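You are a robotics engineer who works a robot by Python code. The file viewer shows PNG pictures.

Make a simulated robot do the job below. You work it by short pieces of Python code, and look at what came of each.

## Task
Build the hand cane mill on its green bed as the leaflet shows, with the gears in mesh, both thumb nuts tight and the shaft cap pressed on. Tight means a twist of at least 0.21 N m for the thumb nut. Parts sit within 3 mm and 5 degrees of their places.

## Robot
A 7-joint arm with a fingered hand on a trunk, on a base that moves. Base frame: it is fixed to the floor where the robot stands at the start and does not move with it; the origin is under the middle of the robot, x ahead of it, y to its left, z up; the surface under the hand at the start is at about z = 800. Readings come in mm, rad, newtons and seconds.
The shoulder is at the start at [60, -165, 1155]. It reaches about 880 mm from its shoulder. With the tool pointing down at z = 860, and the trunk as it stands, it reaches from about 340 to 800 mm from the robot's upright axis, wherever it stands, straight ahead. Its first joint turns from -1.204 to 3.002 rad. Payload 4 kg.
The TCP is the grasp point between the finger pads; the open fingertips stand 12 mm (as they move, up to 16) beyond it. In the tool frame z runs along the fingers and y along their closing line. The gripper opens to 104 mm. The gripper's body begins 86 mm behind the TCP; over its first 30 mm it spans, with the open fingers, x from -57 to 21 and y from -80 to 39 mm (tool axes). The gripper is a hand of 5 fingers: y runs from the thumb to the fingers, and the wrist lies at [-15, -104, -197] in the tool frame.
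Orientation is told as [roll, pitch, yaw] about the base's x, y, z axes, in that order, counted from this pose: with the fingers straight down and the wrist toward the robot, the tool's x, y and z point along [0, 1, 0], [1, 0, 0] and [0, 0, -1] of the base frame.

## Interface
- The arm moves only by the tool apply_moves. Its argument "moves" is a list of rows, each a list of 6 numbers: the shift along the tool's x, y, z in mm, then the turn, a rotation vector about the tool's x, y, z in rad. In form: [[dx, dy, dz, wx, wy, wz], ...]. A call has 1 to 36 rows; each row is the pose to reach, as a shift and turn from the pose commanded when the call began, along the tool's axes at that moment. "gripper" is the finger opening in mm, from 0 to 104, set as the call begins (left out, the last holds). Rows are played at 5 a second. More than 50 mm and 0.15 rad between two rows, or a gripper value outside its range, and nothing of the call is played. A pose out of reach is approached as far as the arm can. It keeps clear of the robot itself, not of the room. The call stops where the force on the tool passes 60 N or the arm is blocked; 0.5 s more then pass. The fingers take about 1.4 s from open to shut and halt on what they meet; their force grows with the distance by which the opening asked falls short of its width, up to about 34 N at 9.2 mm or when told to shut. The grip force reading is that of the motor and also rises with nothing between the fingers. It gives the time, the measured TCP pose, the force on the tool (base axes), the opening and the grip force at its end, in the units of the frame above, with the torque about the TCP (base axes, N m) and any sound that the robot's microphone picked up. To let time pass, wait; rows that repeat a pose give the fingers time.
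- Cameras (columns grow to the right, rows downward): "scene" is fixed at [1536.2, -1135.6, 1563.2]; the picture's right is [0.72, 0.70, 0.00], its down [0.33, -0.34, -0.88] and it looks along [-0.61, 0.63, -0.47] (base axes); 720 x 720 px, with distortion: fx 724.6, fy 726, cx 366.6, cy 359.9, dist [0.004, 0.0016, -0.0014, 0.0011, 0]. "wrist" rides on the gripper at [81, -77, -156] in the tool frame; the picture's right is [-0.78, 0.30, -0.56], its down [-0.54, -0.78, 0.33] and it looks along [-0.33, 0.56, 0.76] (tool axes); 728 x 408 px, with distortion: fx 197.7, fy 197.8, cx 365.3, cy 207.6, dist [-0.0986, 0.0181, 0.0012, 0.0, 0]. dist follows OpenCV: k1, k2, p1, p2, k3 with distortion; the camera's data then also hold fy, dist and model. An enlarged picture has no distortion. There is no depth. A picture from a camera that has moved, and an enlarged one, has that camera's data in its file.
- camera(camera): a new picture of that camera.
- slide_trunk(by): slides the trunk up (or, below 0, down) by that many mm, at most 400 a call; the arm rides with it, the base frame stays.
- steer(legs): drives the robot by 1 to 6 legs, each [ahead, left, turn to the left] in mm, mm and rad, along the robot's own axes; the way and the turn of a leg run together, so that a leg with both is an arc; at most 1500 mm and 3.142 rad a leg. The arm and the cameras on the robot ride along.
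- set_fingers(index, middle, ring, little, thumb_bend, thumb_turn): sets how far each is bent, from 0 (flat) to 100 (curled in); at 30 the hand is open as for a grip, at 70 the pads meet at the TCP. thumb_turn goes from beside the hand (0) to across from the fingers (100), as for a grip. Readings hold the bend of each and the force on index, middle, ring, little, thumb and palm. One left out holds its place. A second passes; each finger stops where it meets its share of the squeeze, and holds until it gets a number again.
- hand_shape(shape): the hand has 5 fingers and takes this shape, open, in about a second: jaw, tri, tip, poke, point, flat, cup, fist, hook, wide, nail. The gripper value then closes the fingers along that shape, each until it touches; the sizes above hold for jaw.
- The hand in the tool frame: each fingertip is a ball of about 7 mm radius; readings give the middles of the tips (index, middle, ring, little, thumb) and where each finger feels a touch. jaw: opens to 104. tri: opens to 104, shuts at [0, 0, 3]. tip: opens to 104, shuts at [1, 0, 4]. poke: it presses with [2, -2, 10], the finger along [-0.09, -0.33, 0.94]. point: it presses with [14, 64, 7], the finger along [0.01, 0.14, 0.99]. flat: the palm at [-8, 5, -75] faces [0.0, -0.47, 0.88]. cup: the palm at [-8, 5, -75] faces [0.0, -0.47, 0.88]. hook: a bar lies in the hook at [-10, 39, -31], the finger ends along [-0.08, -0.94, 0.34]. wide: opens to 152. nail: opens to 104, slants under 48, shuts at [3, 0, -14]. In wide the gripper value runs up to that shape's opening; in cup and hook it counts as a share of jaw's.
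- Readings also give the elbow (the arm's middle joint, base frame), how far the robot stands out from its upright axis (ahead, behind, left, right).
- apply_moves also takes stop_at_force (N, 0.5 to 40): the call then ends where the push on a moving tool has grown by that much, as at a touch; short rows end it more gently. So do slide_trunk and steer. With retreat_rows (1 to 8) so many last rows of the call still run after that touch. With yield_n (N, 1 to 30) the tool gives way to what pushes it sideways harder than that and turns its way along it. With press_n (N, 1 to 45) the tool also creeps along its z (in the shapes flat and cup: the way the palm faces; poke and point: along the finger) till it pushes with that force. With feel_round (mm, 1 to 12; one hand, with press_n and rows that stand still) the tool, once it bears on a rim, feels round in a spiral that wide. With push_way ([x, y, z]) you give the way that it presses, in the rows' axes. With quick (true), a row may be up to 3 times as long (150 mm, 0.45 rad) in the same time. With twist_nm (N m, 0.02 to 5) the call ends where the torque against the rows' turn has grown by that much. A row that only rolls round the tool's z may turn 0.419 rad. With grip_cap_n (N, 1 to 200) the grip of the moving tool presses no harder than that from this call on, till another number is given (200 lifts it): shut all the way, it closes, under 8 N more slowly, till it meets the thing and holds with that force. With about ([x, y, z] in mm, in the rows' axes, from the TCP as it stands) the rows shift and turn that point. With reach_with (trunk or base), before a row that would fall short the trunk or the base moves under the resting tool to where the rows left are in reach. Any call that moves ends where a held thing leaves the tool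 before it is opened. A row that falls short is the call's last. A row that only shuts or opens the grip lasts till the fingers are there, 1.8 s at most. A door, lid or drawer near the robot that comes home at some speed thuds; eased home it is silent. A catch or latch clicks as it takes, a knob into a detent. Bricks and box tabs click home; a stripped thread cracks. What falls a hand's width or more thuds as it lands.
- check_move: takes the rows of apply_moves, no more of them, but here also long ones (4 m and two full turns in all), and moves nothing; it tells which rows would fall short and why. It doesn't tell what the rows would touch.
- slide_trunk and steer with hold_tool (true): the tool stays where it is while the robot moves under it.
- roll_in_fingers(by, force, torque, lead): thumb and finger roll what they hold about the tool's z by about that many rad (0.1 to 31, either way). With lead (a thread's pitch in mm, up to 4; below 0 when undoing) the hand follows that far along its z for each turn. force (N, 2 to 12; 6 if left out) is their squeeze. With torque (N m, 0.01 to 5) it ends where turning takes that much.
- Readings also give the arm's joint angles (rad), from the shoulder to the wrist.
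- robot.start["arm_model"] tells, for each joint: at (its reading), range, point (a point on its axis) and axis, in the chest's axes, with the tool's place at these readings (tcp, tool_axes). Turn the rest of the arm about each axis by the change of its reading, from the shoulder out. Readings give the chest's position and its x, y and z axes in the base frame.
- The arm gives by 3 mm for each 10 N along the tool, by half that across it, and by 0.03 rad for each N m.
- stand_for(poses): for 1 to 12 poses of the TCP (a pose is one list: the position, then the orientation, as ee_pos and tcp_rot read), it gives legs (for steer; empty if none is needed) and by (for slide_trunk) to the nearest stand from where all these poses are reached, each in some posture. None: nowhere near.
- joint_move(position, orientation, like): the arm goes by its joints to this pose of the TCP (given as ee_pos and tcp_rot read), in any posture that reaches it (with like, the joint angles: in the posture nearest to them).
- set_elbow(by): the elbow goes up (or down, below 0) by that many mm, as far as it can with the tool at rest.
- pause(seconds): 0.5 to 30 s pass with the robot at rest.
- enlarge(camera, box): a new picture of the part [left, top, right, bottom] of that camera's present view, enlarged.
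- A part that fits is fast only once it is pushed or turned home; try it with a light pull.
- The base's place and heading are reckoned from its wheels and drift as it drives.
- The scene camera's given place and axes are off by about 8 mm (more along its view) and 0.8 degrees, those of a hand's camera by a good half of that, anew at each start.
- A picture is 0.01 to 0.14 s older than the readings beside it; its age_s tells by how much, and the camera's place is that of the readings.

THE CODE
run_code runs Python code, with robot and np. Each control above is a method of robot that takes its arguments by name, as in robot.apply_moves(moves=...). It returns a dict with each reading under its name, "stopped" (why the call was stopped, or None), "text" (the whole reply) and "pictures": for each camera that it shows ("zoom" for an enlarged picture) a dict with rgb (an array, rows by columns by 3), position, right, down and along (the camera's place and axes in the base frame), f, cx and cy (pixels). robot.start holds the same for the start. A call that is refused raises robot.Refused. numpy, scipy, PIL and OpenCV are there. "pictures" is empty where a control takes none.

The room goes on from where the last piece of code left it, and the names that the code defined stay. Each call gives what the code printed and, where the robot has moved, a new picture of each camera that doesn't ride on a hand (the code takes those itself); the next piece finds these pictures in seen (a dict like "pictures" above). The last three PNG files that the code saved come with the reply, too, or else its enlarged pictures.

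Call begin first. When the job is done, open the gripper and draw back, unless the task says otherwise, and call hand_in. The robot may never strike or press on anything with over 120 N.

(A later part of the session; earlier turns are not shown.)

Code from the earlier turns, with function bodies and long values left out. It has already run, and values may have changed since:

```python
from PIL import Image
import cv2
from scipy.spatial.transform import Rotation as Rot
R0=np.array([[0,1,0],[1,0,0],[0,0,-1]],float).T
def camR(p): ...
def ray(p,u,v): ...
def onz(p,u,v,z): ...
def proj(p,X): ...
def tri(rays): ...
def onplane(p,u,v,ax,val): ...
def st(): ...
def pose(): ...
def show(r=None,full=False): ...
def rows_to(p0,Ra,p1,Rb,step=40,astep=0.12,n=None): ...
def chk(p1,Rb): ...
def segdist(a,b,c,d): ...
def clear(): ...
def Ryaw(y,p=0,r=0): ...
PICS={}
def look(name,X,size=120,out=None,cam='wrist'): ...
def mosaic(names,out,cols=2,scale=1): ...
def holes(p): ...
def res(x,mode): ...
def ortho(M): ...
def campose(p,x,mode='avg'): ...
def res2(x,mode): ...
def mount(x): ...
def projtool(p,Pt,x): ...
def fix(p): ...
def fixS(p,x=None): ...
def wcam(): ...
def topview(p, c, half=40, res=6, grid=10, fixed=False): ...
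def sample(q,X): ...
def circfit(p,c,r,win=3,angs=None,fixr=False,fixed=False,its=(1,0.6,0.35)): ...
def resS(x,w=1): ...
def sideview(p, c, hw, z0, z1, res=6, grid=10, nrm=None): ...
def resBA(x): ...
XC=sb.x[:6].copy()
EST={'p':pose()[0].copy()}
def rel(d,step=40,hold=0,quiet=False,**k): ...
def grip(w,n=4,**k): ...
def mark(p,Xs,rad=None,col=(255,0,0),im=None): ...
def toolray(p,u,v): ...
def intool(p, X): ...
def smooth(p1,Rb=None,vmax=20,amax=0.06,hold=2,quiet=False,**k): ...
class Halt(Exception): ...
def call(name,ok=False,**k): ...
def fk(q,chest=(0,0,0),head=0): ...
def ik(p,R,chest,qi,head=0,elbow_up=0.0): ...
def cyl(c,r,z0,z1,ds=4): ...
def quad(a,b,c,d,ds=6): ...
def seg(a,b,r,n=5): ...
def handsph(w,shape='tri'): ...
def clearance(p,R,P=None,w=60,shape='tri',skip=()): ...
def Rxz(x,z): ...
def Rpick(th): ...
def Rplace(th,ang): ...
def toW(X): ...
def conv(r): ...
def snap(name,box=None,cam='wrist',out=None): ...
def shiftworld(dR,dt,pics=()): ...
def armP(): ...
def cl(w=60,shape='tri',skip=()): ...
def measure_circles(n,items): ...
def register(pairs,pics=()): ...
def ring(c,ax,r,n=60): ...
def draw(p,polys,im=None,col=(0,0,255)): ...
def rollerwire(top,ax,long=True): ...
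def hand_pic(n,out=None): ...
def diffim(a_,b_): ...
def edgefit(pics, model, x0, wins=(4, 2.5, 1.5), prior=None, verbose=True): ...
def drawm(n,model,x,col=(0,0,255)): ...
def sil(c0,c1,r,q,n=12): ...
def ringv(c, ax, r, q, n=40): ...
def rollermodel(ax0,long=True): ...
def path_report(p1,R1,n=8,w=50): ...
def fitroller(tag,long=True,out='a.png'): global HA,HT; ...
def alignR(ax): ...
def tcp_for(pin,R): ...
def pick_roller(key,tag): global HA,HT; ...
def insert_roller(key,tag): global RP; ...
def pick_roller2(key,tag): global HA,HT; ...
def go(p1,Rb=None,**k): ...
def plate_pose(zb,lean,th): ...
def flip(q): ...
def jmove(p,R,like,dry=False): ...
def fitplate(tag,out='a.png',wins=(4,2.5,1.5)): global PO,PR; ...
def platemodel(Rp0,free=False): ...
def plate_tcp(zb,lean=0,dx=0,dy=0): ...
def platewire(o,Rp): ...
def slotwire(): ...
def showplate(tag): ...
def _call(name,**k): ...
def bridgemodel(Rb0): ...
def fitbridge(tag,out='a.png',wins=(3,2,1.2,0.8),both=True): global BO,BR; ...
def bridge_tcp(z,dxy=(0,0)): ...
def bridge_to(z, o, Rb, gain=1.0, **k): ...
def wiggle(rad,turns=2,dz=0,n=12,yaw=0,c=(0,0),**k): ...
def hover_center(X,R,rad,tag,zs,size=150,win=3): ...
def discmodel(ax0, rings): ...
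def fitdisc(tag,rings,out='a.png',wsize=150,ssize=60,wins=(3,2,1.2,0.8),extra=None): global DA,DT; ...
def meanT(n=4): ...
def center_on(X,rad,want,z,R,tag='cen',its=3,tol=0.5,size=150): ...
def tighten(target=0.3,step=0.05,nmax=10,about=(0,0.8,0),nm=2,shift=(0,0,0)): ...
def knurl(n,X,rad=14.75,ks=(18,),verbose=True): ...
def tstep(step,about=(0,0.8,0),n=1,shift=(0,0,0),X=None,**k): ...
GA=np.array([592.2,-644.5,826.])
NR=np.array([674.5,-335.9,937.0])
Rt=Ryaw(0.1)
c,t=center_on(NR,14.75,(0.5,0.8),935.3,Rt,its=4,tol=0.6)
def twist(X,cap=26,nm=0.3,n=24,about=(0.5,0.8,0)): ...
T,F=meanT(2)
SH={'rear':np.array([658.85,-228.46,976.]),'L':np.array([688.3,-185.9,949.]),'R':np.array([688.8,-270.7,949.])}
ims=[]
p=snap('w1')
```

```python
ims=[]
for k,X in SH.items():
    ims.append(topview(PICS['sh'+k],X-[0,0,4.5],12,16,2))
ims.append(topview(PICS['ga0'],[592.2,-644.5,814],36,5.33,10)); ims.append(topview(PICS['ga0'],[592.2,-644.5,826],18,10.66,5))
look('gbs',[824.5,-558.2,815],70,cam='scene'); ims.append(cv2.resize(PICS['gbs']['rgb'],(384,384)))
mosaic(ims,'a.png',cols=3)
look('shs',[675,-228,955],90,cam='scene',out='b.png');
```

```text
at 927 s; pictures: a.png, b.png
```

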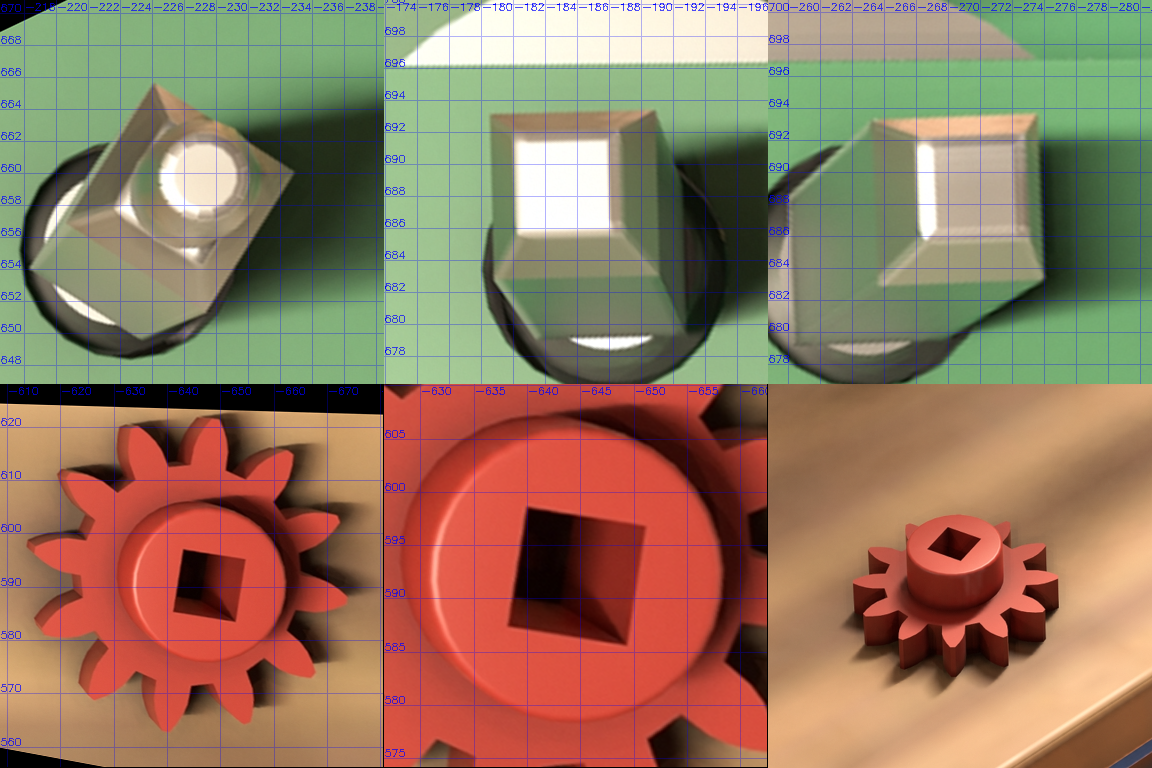

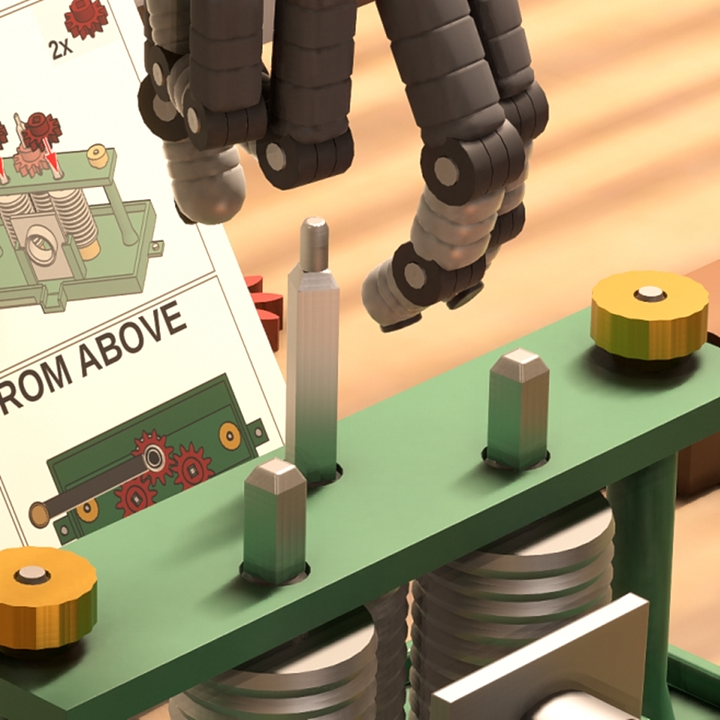

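```python
def planeview(p,O,ex,ey,w,h,res):
    q=fix(p); a=np.arange(int(w*res))/res; b=np.arange(int(h*res))/res
    X=O+a[None,:,None]*ex+b[:,None,None]*ey
    cc=(X-q['position'])@ortho(camR(q))
    return cv2.remap(p['rgb'],(q['cx']+q['f']*cc[...,0]/cc[...,2]).astype(np.float32),(q['cy']+q['f']*cc[...,1]/cc[...,2]).astype(np.float32),cv2.INTER_CUBIC)
A=np.array([425,-523,1060.]);B=np.array([404,-106,1060.]);C=np.array([581,-520,802.])
ex=(B-A)/np.linalg.norm(B-A); ey=C-A; ey-=ex*(ey@ex); Hh=np.linalg.norm(ey); ey/=Hh; print(Hh)
Xc=A+ex*360+ey*255
smooth([700,-230,1045],Ryaw(0.3),vmax=15)
p=look('lfw',Xc,200); p2=look('lfw2',A+ex*265+ey*255,200)
mosaic([planeview(p,A+ex*300+ey*200,ex,ey,120,105,6),planeview(p2,A+ex*200+ey*200,ex,ey,120,105,6)],'a.png')
```

```text
301.4721841243778
t 929.1 pos [ 700.07 -230.19 1044.3 ] rpy [0.001, -0.006, 0.296] F [-0.3, 0.7, -0.3] T [0.01, -0.01, 0.03] w 51.1 gf 0.1 ff [0.1, 0.1, 0.1, 0.0, 0.0, 0.0] stopped None
  err 0.73 0.0073 fore 236 elbow [489.0, -573.0, 1287.0] q [1.66, 0.356, -1.745, 1.63, -2.1, 1.105, -1.967] chest 1263.8999999999999
at 929 s; pictures: scene, a.png
```

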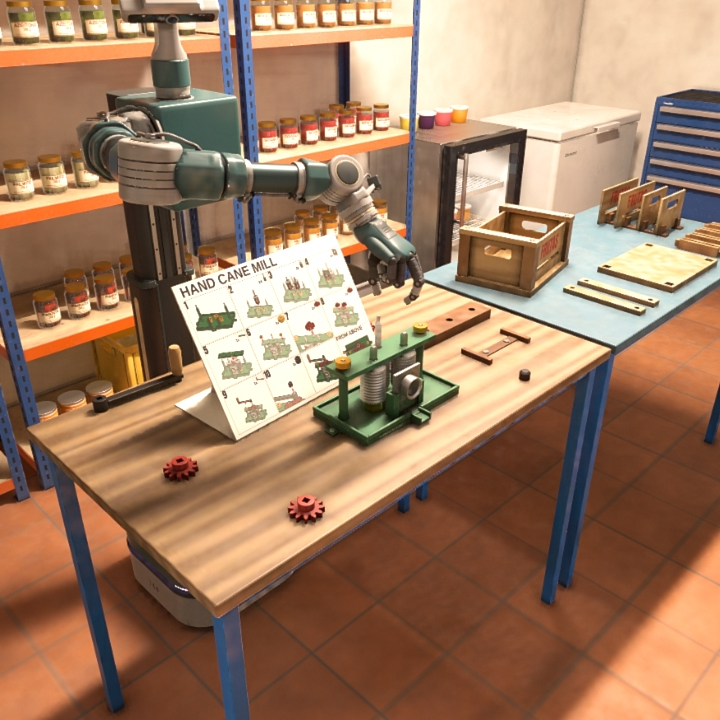

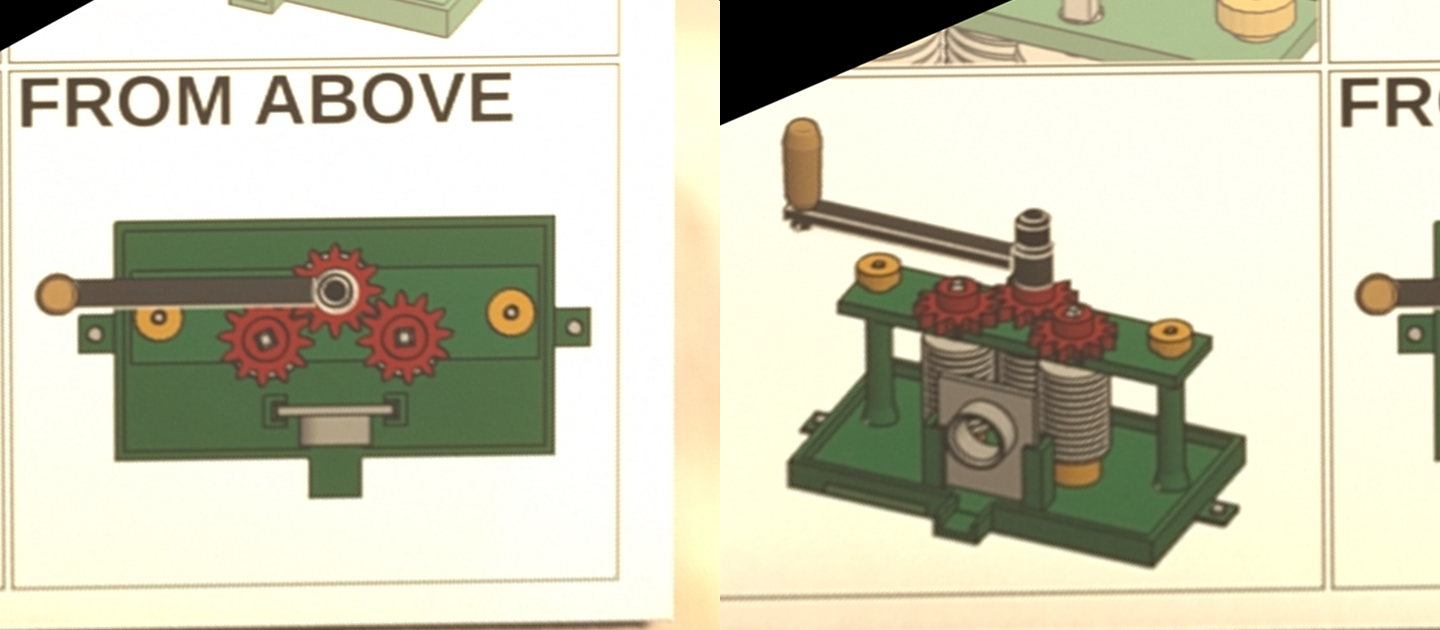

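```python
GP=dict(hd=12.,tt=12.,hole=11.,rh=14.,w=[3.6,3.6,3.1,2.3,1.2],rr=20.6,ro=30.2)
def gframe(x,Rg0):
    return Rg0@Rot.from_rotvec([x[3]/100,x[4]/100,0]).as_matrix()@Rot.from_euler('z',x[5]/100).as_matrix()
def sqlines(a,z,n=7,m=0.8):
    out=[]; t=np.linspace(-m,m,n)*a/2
    for k in range(4):
        Rk=Rot.from_euler('z',k*np.pi/2).as_matrix(); out.append(np.c_[np.full(n,a/2),t,np.full(n,z)]@Rk.T)
    return out
def gearlines(G):
    L=[(P,'hole',None) for P in sqlines(G['hole'],0)]
    rs=np.array([21.5,24,26,28,29.8])
    for k in range(12):
        Rk=Rot.from_euler('z',k*np.pi/6).as_matrix()
        for s in (1,-1):
            P=np.c_[rs,s*np.array(G['w']),np.full(5,-G['hd'])]@Rk.T; L.append((P,'tooth',Rk@np.array([0.25,s,0])))
            L.append((P-[0,0,G['tt']],'low',Rk@np.array([0.25,s,0])))
        L.append((np.c_[np.full(3,G['ro']),[-0.6,0,0.6],np.full(3,-G['hd'])]@Rk.T,'tooth',Rk@np.array([1,0,0])))
        a=np.pi/12+np.array([-0.04,0,0.04]); L.append((np.c_[G['rr']*np.cos(a),G['rr']*np.sin(a),np.full(3,-G['hd'])]@Rk.T,'tooth',Rk@np.array([1,0.26,0])))
    return L
def gearmodel(Rg0,shape=False,low=False):
    def m(x,q):
        G=dict(GP)
        if shape: G.update(hd=x[6],hole=x[7],rr=x[8],ro=x[9],w=x[10:15])
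        Rg=gframe(x,Rg0); cam=Rg.T@(q['position']-x[:3]); M=[]
        for P,kind,nrm in gearlines(G):
            if kind=='low' and not low: continue
            vis=np.ones(len(P),bool)
            if kind!='hole':
                # hidden behind the hub?
                for z in (0,-4,-8):
                    s=(z-P[:,2])/(cam[2]-P[:,2]); Y=P+s[:,None]*(cam-P); vis&=np.linalg.norm(Y[:,:2],axis=1)>G['rh']+0.7
            if kind=='low':
                v=cam[:2]/np.linalg.norm(cam[:2]); vis&=(nrm[:2]@v>0.3)&(P[:,:2]@v>0.6*np.linalg.norm(P[:,:2],axis=1))&(np.linalg.norm(P[:,:2],axis=1)>25)
            M.append((P@Rg.T+x[:3],vis))
        return M
    return m
look('gas',GA-[0,0,10],70,cam='scene')
Rg0=Rot.from_euler('z',np.radians(-9)).as_matrix()
m=gearmodel(Rg0); x=edgefit(['ga0','gas'],m,np.r_[GA,0,0,0],wins=(3,2,1.2),prior=[3,3,3,0.5,0.5,10])
m2=gearmodel(Rg0,True); x2=edgefit(['ga0','gas'],m2,np.r_[x,12,11,20.6,30.2,GP['w']],wins=(1.5,1,0.7),prior=[3,3,3,0.5,0.5,10]+[3]*9)
mosaic([drawm(n,gearmodel(Rg0,True,True),x2) for n in ('ga0','gas')],'a.png')
```

```text
fit [ 592.5  -643.54  826.06   -1.38   -0.85    0.41] n 399 inl 0.54
fit [ 592.58 -643.38  826.81   -1.7    -0.24    0.95   12.85   11.32   20.96   30.07    3.42    3.23    2.88    2.07    0.92] n 393 inl 0.75
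at 929 s; pictures: a.png
```

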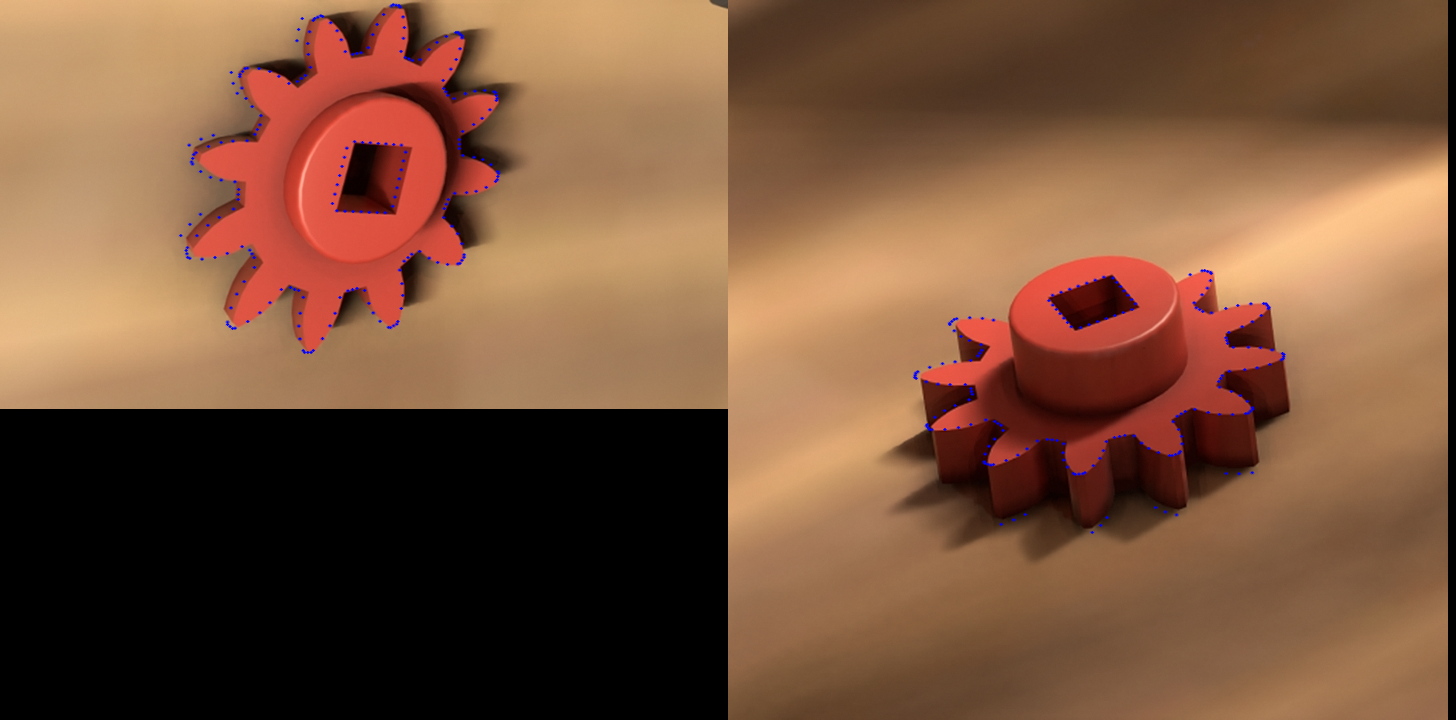

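```python
for n,X,yw in (('ga0',GA,-9),('gas',GA,-9)):
    Rg0=Rot.from_euler('z',np.radians(yw)).as_matrix()
    m=gearmodel(Rg0); x=edgefit([n],m,np.r_[X,0,0,0],wins=(3,2,1.2),prior=[3,3,0.02,0.01,0.01,10])
    m2=gearmodel(Rg0,True); x2=edgefit([n],m2,np.r_[x,12,11,20.6,30.2,3.4,3.2,2.9,2.1,1.0],wins=(1.5,1,0.7,0.5),prior=[3,3,0.02,0.01,0.01,10]+[3]*9)
    if n=='ga0': im1=drawm(n,gearmodel(Rg0,True,True),x2)
    else: im2=drawm(n,gearmodel(Rg0,True,True),x2)
mosaic([im1,im2],'a.png')
Image.fromarray(sideview(PICS['gas'],[592.3,-644.5,0],40,790,840,res=10,grid=5)).save('b.png')
```

```text
fit [ 592.27 -644.39  825.99    0.     -0.      1.26] n 224 inl 0.61
fit [ 592.11 -644.64  825.99    0.     -0.     -0.24   12.97   11.3    20.72   29.77    3.32    3.21    2.71    1.8     0.62] n 235 inl 1.0
fit [ 592.79 -643.06  825.99   -0.     -0.01   -0.18] n 190 inl 0.68
fit [ 591.81 -642.7   825.99   -0.     -0.01   -0.3    12.96   11.28   20.64   29.69    3.29    3.19    2.66    1.78    0.54] n 197 inl 1.0
at 929 s; pictures: a.png, b.png
```

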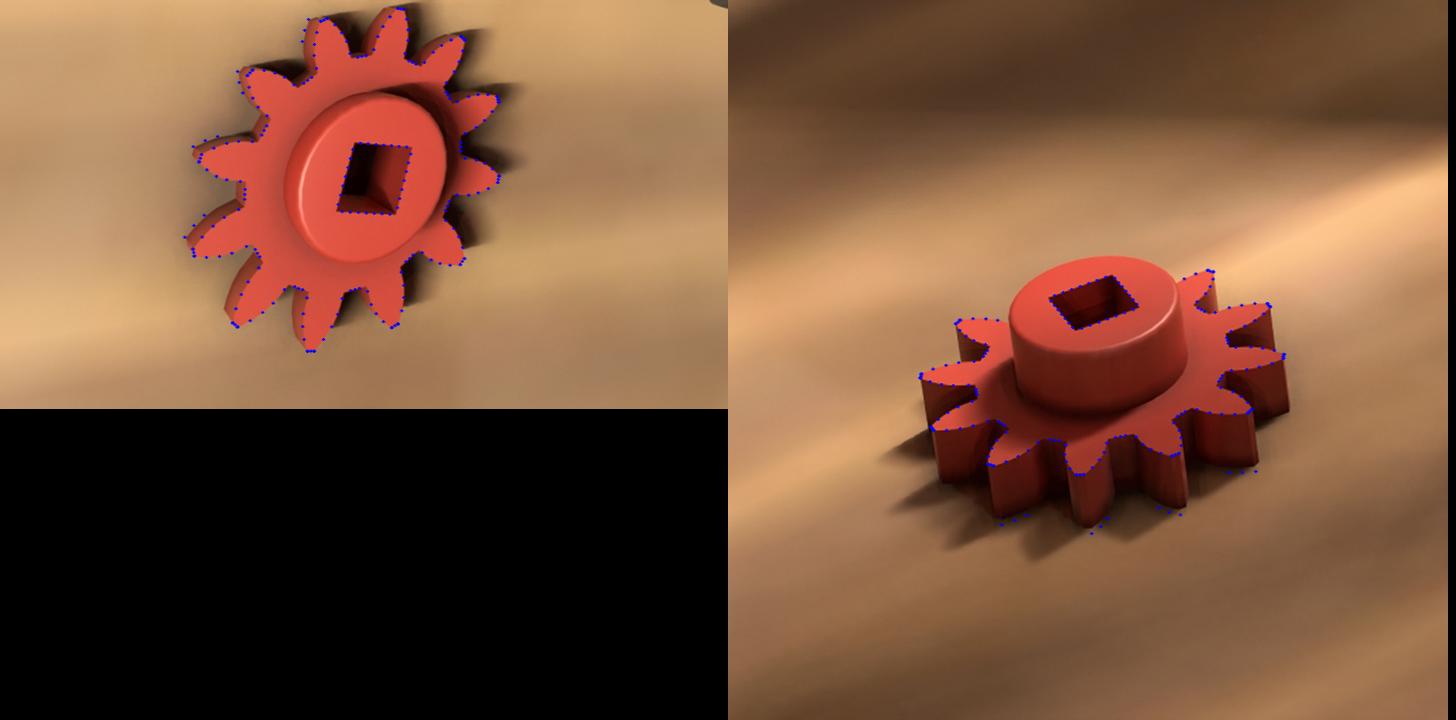

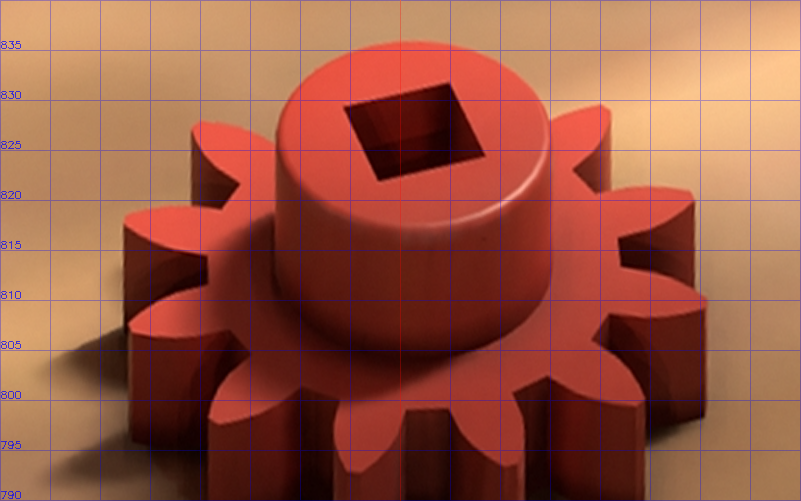

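```python
GP.update(hd=13.,tt=10.8,hole=11.3,rh=13.7,w=[3.3,3.2,2.7,1.8,0.6],rr=20.7,ro=29.7)
SH={'rear':np.array([658.6,-228.0,976.]),'L':np.array([688.2,-185.8,949.]),'R':np.array([688.4,-270.4,949.])}
GA=np.array([592.1,-644.6,825.8]); GAy=np.radians(-9.15)
Rn=Ryaw(-0.4)
smooth([700,-400,1030],R0,vmax=25,quiet=True)
smooth([660,-640,960],Rn,vmax=25); print(cl(50,'tri'))
print(chk([592,-644.6,825],Rn))
for z in (900,860,825): print(z,clearance(np.array([592,-644.6,z]),Rn,None,50,'tri',skip=('table',)))
```

```text
t 935.8 pos [ 660.51 -639.43  958.7 ] rpy [-0.001, 0.0, -0.403] F [-0.2, -0.2, 0.2] T [-0.02, -0.01, 0.02] w 51.1 gf 0.1 ff [0.0, 0.0, 0.0, 0.0, 0.1, 0.0] stopped None
  err 1.51 0.0032 fore 186 elbow [308.0, -785.0, 1257.0] q [1.503, 1.211, -1.831, 1.859, -2.361, 1.045, -1.77] chest 1270.6999999999998
{'leaf': (142, 'fore'), 'table': (144, 'hand'), 'gearB': (179, 'hand')}
every row is in reach
fingertips at the last pose, as now bent (base frame): [[616.0, -648.0, 822.0], [609.0, -665.0, 822.0], [566.0, -664.0, 882.0], [561.0, -675.0, 888.0], [552.0, -630.0, 823.0]]
900 {'leaf': (79, 'hand'), 'gearB': (196, 'hand'), 'bridge': (225, 'cam')}
860 {'leaf': (60, 'cam'), 'gearB': (179, 'hand'), 'bridge': (204, 'cam')}
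825 {'leaf': (42, 'cam'), 'gearB': (170, 'hand'), 'bridge': (189, 'cam')}
at 936 s; pictures: scene
```

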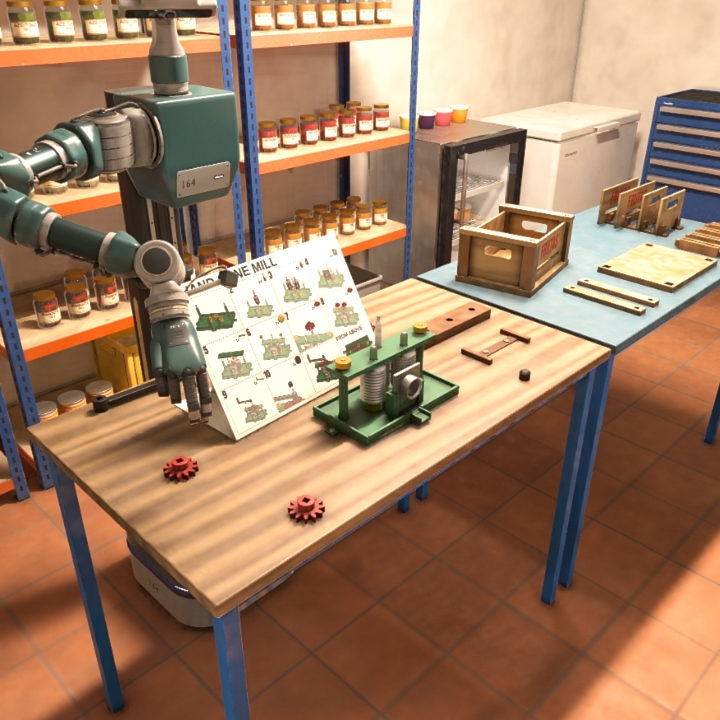

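```python
def gearfit(tag,X,Rg0,size=190,fixed=True,wins=(2.5,1.5,1,0.6),scene=False,low=False,out=None):
    p=look(tag,np.array(X)-[0,0,10],size); names=[tag]
    if scene: look(tag+'s',np.array(X)-[0,0,10],60,cam='scene'); names.append(tag+'s')
    m=gearmodel(Rg0,low=low)
    x=edgefit(names,m,np.r_[X,0,0,0],wins=wins,prior=[3,3,0.03,0.03,0.03,10] if fixed else [3,3,3,5,5,10],verbose=False)
    x=edgefit(names,m,x,wins=(1,0.6),prior=[3,3,0.03,0.03,0.03,10] if fixed else [3,3,3,5,5,10])
    Rg=gframe(x,Rg0)
    if out: mosaic([drawm(n,m,x) for n in names],out)
    return x[:3],Rg
def yawof(Rg): return np.arctan2(Rg[1,0],Rg[0,0])
Rz=lambda a: Rot.from_euler('z',a).as_matrix()
def gear_center(X,Rg,want,z,R,its=4,tol=0.6):
    for i in range(its):
        X,Rg=gearfit('gc',X,Rg,out='a.png'); t=intool(PICS['gc'],X); pp,RR=pose()
        d=RR@np.array([t[0]-want[0],t[1]-want[1],0]); d[2]=z-pp[2]; print(X,round(np.degrees(yawof(Rg)),1),'tool',t,'d',d)
        if (np.linalg.norm(d[:2])<tol and abs(d[2])<0.8) or i==its-1: break
        EST['p']=pp.copy(); r=go(pp+d*(1 if np.linalg.norm(d)>3 else 0.7),R,step=3,stop_at_force=3,quiet=True)
        assert not r['stopped']
    return X,Rg
go([630,-645,900],Rn,step=10,stop_at_force=4,quiet=True)
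go([592,-644.6,862],Rn,step=8,stop_at_force=4); print(cl(50,'tri'))
grip(46,2)
X,Rg=gear_center(GA,Rz(GAy),(0,0.8),840,Rn,its=2)
X,Rg=gear_center(X,Rg,(0,0.8),825.2,Rn,its=4); print(clear())
look('b',GA-[0,0,10],70,cam='scene',out='b.png');
```

```text
t 942.0 pos [ 591.85 -646.54  862.2 ] rpy [0.001, 0.001, -0.395] F [-0.5, -1.0, 0.9] T [-0.02, -0.01, -0.02] w 51.1 gf 0.1 ff [0.0, 0.1, 0.0, 0.0, 0.0, 0.1] stopped None
  err 1.96 0.0052 fore 117 elbow [279.0, -796.0, 1229.0] q [1.264, 1.269, -1.894, 1.925, -2.683, 0.925, -1.517] chest 1270.6999999999998
{'table': (48, 'hand'), 'leaf': (61, 'cam'), 'gearB': (180, 'hand')}
t 943.0 pos [ 591.65 -646.55  862.3 ] rpy [0.001, 0.001, -0.395] F [0.5, 0.3, 0.2] T [0.02, 0.01, -0.03] w 45.9 gf 0.1 ff [0.0, 0.0, 0.1, 0.1, 0.0, 0.0] stopped None
  tips [[8.9, 30.1, 4.3], [-9.0, 29.9, 3.7], [-25.7, -7.1, -55.3], [-36.9, -7.8, -62.2], [-1.2, -30.7, 2.9]]
fit [ 592.2  -644.34  824.98    0.      0.03   -0.07] n 216 inl 0.99
[ 592.2  -644.34  824.98] -9.2 tool [ 2.45  0.16 36.53] d [  0.36   2.51 -22.3 ]
fit [ 592.61 -645.09  823.47    0.      0.01    0.06] n 209 inl 0.98
[ 592.61 -645.09  823.47] -9.2 tool [-0.79  2.25 14.91] d [ 1.02 -1.29  1.4 ]
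fit [ 592.62 -645.1   823.46    0.      0.01    0.02] n 209 inl 0.98
[ 592.62 -645.1   823.46] -9.1 tool [-0.79  2.26 14.91] d [  1.03  -1.3  -13.4 ]
fit [ 592.74 -644.1   824.98    0.02   -0.      0.2 ] n 196 inl 0.97
[ 592.74 -644.1   824.98] -9.0 tool [0.57 0.85 1.77] d [ 0.27  0.5  -1.8 ]
fit [ 592.8  -644.94  824.72    0.01    0.02   -0.06] n 195 inl 0.98
[ 592.8  -644.94  824.72] -9.1 tool [ 0.9   0.11 -0.08] d [-0.29  1.1   0.4 ]
fit [ 593.12 -644.55  824.33    0.      0.     -0.07] n 201 inl 0.99
[ 593.12 -644.55  824.33] -9.1 tool [0.44 0.99 0.23] d [0.35 0.33 1.  ]
{'elbow': [296.0, -789.0, 1212.0], 'wrist': [492.0, -618.0, 1021.0], 'fore': 122, 'upper': 290, 'q': [1.185, 1.21, -1.897, 1.85, -2.754, 0.887, -1.433], 'chestz': np.float64(1270.6999999999998)}
at 948 s; pictures: scene, a.png, b.png
```

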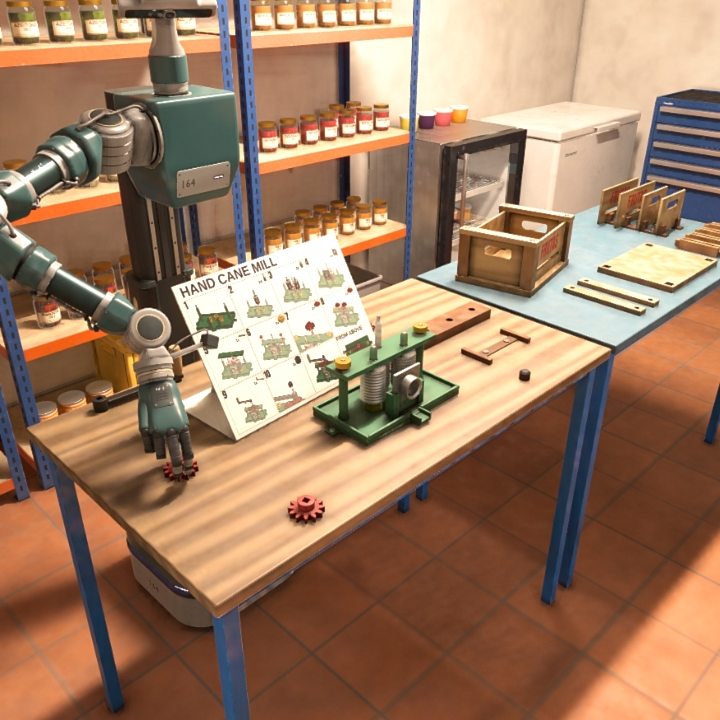

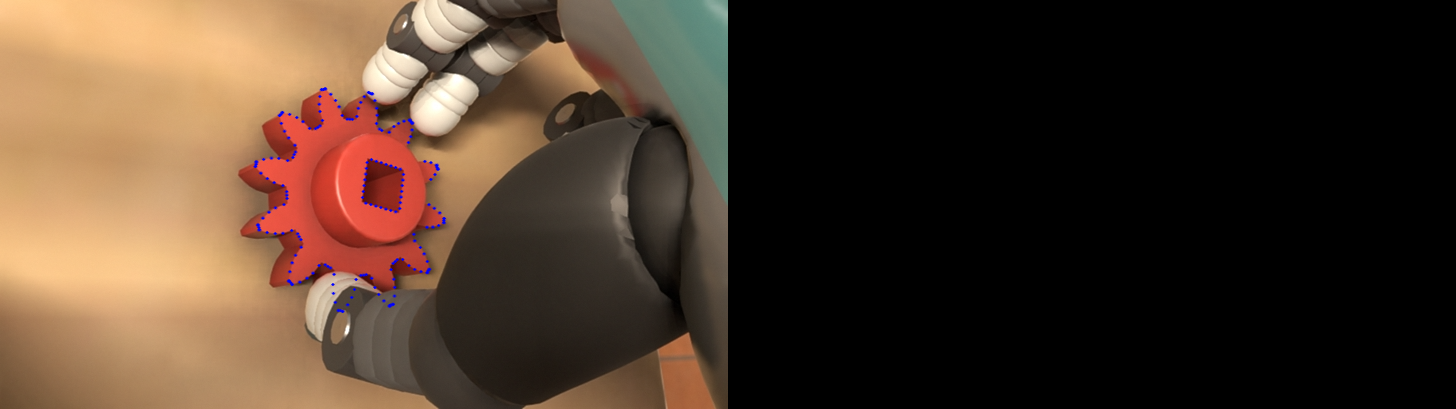

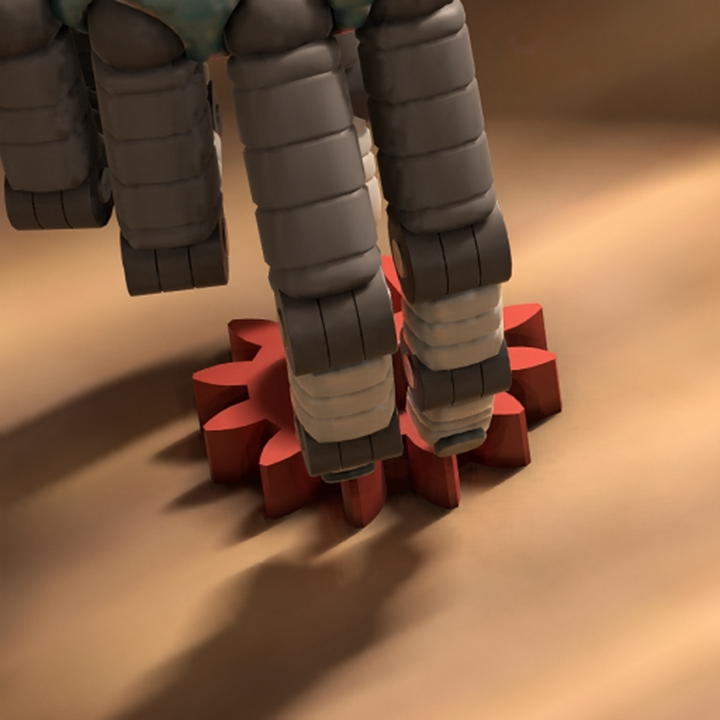

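```python
r=rel([0.1,0.1,-1.2],step=0.6,hold=1,stop_at_force=2)
X,Rg=gearfit('gc',X,Rg); print(intool(PICS['gc'],X))
grip(0,8,grip_cap_n=14); print(st()['touch'])
rel([0,0,25],step=4,hold=2); print(meanT(1))
def ingear(tag='gh',scene=False,out='a.png'):
    global GT,GR
    pp,RR=pose(); X,Rg=gearfit(tag,pp+RR@GT,RR@GR,fixed=False,scene=scene,low=True,out=out)
    q=fix(PICS[tag]); t,Rm=mount(XC); Rct=Rm@camR(q).T
    GT=intool(PICS[tag],X); GR=Rct@Rg
    print('gear top',X,'axis',Rg[:,2].round(3).tolist(),'yaw',round(np.degrees(yawof(Rg)),1),'| tool',GT,GR[:,2].round(3).tolist())
    return X,Rg
GT=intool(PICS['gc'],X); GR=PICS['gc']['tcp'][1].T@Rg
X,Rg=ingear()
```

```text
t 949.4 pos [ 593.42 -642.53  825.  ] rpy [0.003, 0.003, -0.399] F [0.1, -1.0, 0.2] T [0.02, -0.01, 0.02] w 46.1 gf 0.1 ff [0.1, 0.1, 0.0, 0.0, 0.1, 0.0] stopped None
fit [ 592.47 -644.45  824.38   -0.02    0.01    0.02] n 197 inl 0.97
[-1.3   1.19  0.23]
t 952.7 pos [ 593.72 -642.43  825.2 ] rpy [0.003, 0.003, -0.399] F [0.0, 0.1, 0.4] T [-0.01, -0.02, 0.02] w 20.6 gf 14.2 ff [4.2, 7.8, 0.1, 0.0, 11.8, 0.0] stopped None
  tips [[8.5, 15.6, 2.9], [-9.6, 17.5, 3.4], [-25.3, -4.9, -65.7], [-37.6, -5.8, -71.3], [0.8, -18.8, 1.7]]
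[[5.9, 11.5, 3.2], [-8.2, 13.3, 4.4], None, None, [-2.0, -14.9, 3.0]]
t 954.6 pos [ 593.03 -643.34  848.  ] rpy [0.003, 0.003, -0.399] F [-0.9, 0.5, -1.9] T [0.02, 0.03, -0.01] w 21.2 gf 13.8 ff [4.5, 8.7, 0.0, 0.1, 11.8, 0.1] stopped None
(array([-0.02,  0.02, -0.04]), array([-0.05,  0.13, -1.82]))
fit [ 591.83 -645.26  848.71    1.07    1.62   -0.36] n 185 inl 0.95
gear top [ 591.83 -645.26  848.71] axis [0.015, -0.013, 1.0] yaw -9.3 | tool [-1.66  0.75 -0.01] [-0.004, 0.015, -1.0]
at 955 s; pictures: scene, a.png
```

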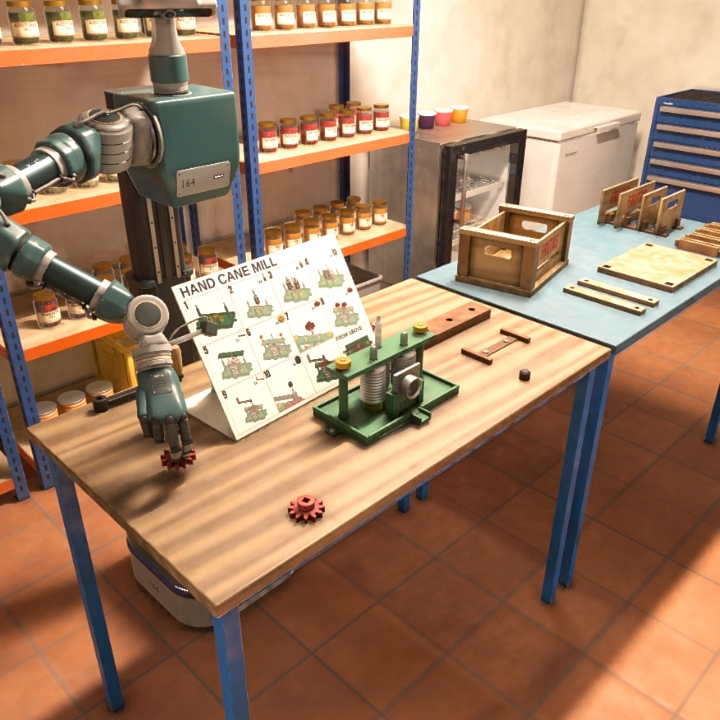

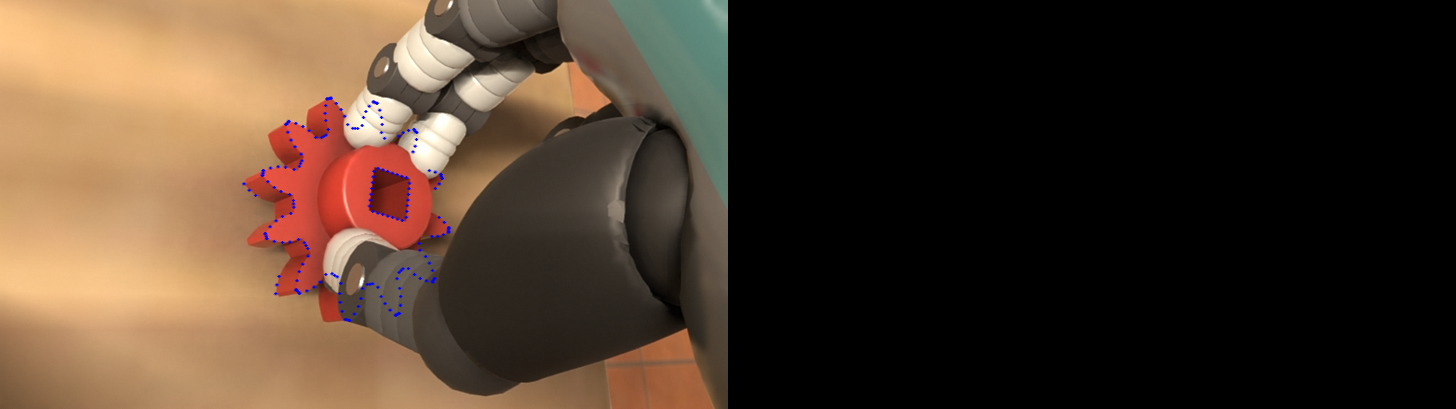

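```python
rel([0,0,-20],step=4,hold=1,quiet=True)
r=rel([0,0,-7],step=0.7,stop_at_force=2.2)
grip(40,4); EST['p']=pose()[0].copy()
X,Rg=gearfit('gc',GA-[0,0,1],Rg); t=intool(PICS['gc'],X); print(t)
r=rel(pose()[1]@np.array([t[0]*0.7,(t[1]-0.8)*0.7,t[2]+2.0]),step=0.5,hold=2,stop_at_force=2.2)
X,Rg=gearfit('gc',X,Rg,out='a.png'); t=intool(PICS['gc'],X); print(t, meanT(1), st()['finger forces'])
```

```text
t 958.8 pos [ 592.82 -642.74  825.2 ] rpy [0.003, 0.003, -0.399] F [-0.2, -0.7, 0.1] T [0.01, -0.04, 0.0] w 20.6 gf 14.4 ff [4.0, 8.2, 0.0, 0.1, 11.6, 0.0] stopped stopped in row 9: the force on the tool changed by as much as was asked; the commanded pose now lies on the row's line, as far along as the tool got
t 960.6 pos [ 592.52 -642.34  825.3 ] rpy [0.003, 0.003, -0.399] F [0.0, 0.3, 0.1] T [0.0, 0.02, -0.05] w 40.0 gf 0.2 ff [0.0, 0.1, 0.0, 0.0, 0.1, 0.1] stopped None
  tips [[8.9, 26.7, 4.1], [-8.2, 27.3, 4.1], [-24.7, -7.4, -55.1], [-35.8, -7.3, -62.2], [-0.1, -28.0, 2.7]]
fit [ 592.16 -645.57  824.82   -0.06   -0.04   -1.6 ] n 194 inl 0.95
[-2.44  1.24  0.15]
t 962.5 pos [ 593.13 -643.84  822.5 ] rpy [0.003, 0.003, -0.399] F [-0.2, -0.2, 1.8] T [-0.04, -0.06, -0.04] w 39.7 gf 0.1 ff [0.0, 1.9, 0.0, 0.0, 0.0, 0.0] stopped None
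fit [ 592.17 -645.31  824.84   -0.06   -0.05    0.07] n 190 inl 0.97
[-1.32  0.63 -1.74] (array([-0.03, -0.05,  0.  ]), array([-0.62,  0.18,  1.5 ])) [0.1, 1.3, 0.0, 0.0, 0.1, 0.1]
at 963 s; pictures: scene, a.png
```

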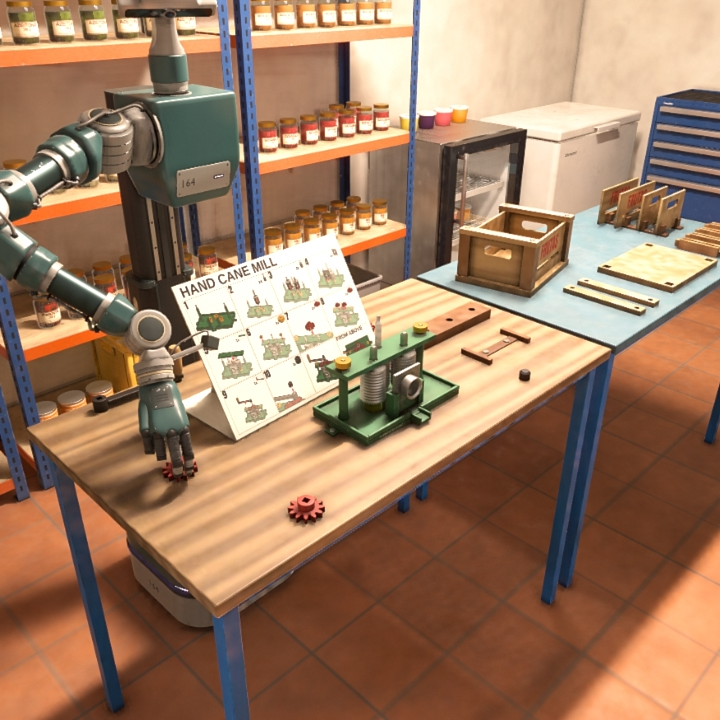

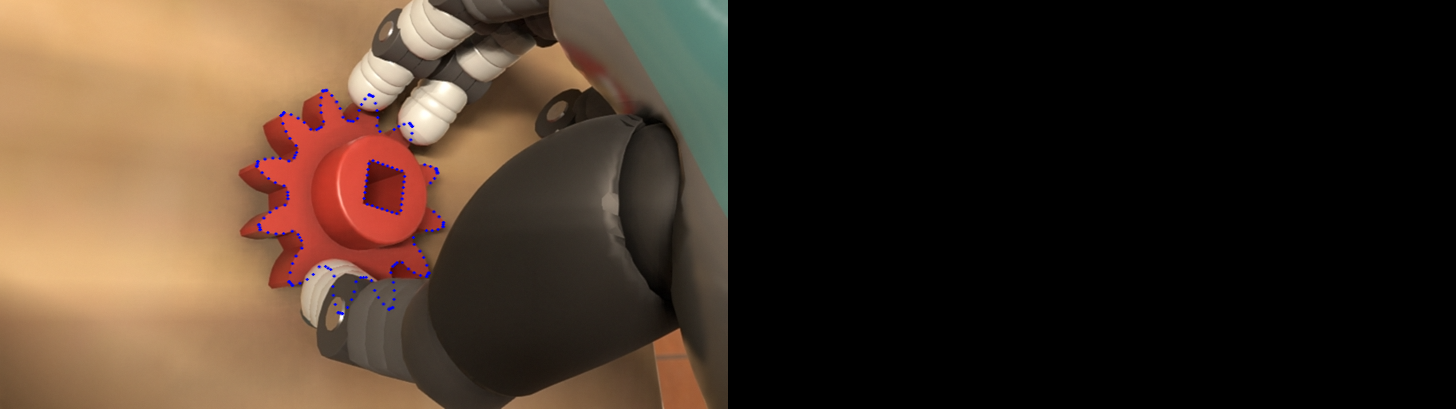

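```python
r=rel(pose()[1]@np.array([-0.9,0,-0.3]),step=0.5,hold=2)
grip(0,8,grip_cap_n=15); print(st()['touch'])
X,Rg=gearfit('gc',X,Rg); GT=intool(PICS['gc'],X); GR=PICS['gc']['tcp'][1].T@Rg; print(GT)
rel([0,0,25],step=4,hold=2); print(meanT(1))
X,Rg=ingear(); print(st()['fingertips'],st()['finger forces'])
```

```text
t 963.9 pos [ 593.03 -644.24  821.9 ] rpy [0.003, 0.001, -0.399] F [-0.6, 0.6, 2.7] T [-0.08, -0.11, 0.01] w 39.6 gf 0.0 ff [0.0, 2.6, 0.1, 0.0, 0.1, 0.1] stopped None
t 966.2 pos [ 593.25 -646.44  822.2 ] rpy [0.003, 0.003, -0.399] F [0.7, 0.6, 2.2] T [-0.03, -0.01, 0.02] w 23.7 gf 10.7 ff [2.1, 5.5, 0.1, 0.0, 7.7, 0.0] stopped None
  tips [[9.6, 17.9, 2.6], [-10.0, 15.8, 3.5], [-25.4, -6.5, -64.8], [-37.4, -5.8, -69.8], [-0.1, -18.6, 1.7]]
[[6.1, 13.6, 3.5], [-7.8, 12.5, 3.8], None, None, [1.1, -13.9, 2.6]]
fit [ 592.49 -645.43  824.82    0.04    0.04    1.64] n 153 inl 0.75
[ 0.75 -0.11 -2.31]
t 968.1 pos [ 593.14 -645.24  848.5 ] rpy [0.003, 0.003, -0.399] F [0.8, -0.8, -1.8] T [-0.01, -0.01, 0.02] w 23.2 gf 15.2 ff [4.5, 9.3, 0.1, 0.0, 11.9, 0.0] stopped None
(array([-0.01,  0.04, -0.03]), array([-0.17, -0.24, -2.28]))
fit [ 593.4  -646.79  848.89   -0.01    0.42  -11.  ] n 198 inl 0.93
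gear top [ 593.4  -646.79  848.89] axis [0.019, -0.013, 1.0] yaw -15.5 | tool [ 0.11  1.35 -0.98] [-0.002, 0.018, -1.0]
[[9.6, 17.9, 2.6], [-9.4, 16.6, 2.9], [-25.7, -4.1, -64.9], [-36.1, -5.4, -70.6], [-0.6, -17.7, 1.0]] [4.4, 9.4, 0.1, 0.0, 11.7, 0.0]
at 969 s; pictures: scene, a.png
```

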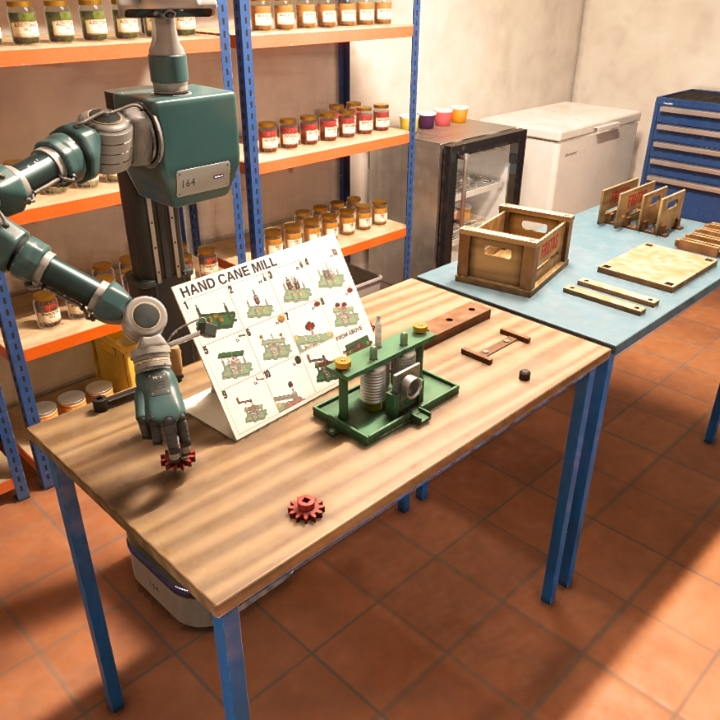

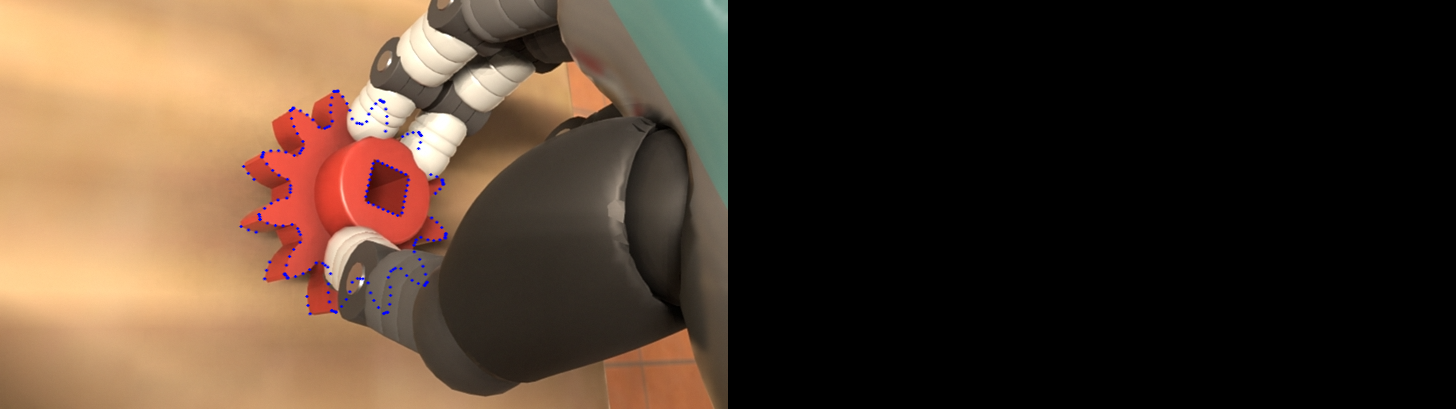

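```python
call('pause',seconds=4)
X,Rg=ingear(); 
rel([30,0,15],step=8,hold=2)
X,Rg=ingear(); print(st()['fingertips'],st()['finger forces'])
```

```text
fit [ 592.91 -646.77  849.08   -2.92   -1.21   -2.22] n 195 inl 0.92
gear top [ 592.91 -646.77  849.08] axis [0.013, 0.018, 1.0] yaw -16.7 | tool [-0.05  0.95 -1.18] [0.025, 0.0, -1.0]
t 974.1 pos [ 621.95 -646.26  864.3 ] rpy [0.003, 0.003, -0.399] F [-0.5, 0.3, -1.3] T [0.0, 0.02, -0.01] w 23.0 gf 15.2 ff [4.0, 9.3, 0.0, 0.0, 11.0, 0.0] stopped None
fit [ 621.46 -647.15  865.03   -1.76    0.59   -0.65] n 192 inl 0.93
gear top [ 621.46 -647.15  865.03] axis [0.022, 0.034, 0.999] yaw -17.0 | tool [-0.29  0.76 -1.21] [0.043, 0.002, -0.999]
[[7.7, 16.2, 2.9], [-9.4, 15.8, 3.1], [-25.7, -4.1, -64.9], [-36.1, -5.4, -70.6], [0.3, -18.7, 2.4]] [4.0, 9.3, 0.0, 0.0, 11.0, 0.0]
at 974 s; pictures: scene, a.png
```

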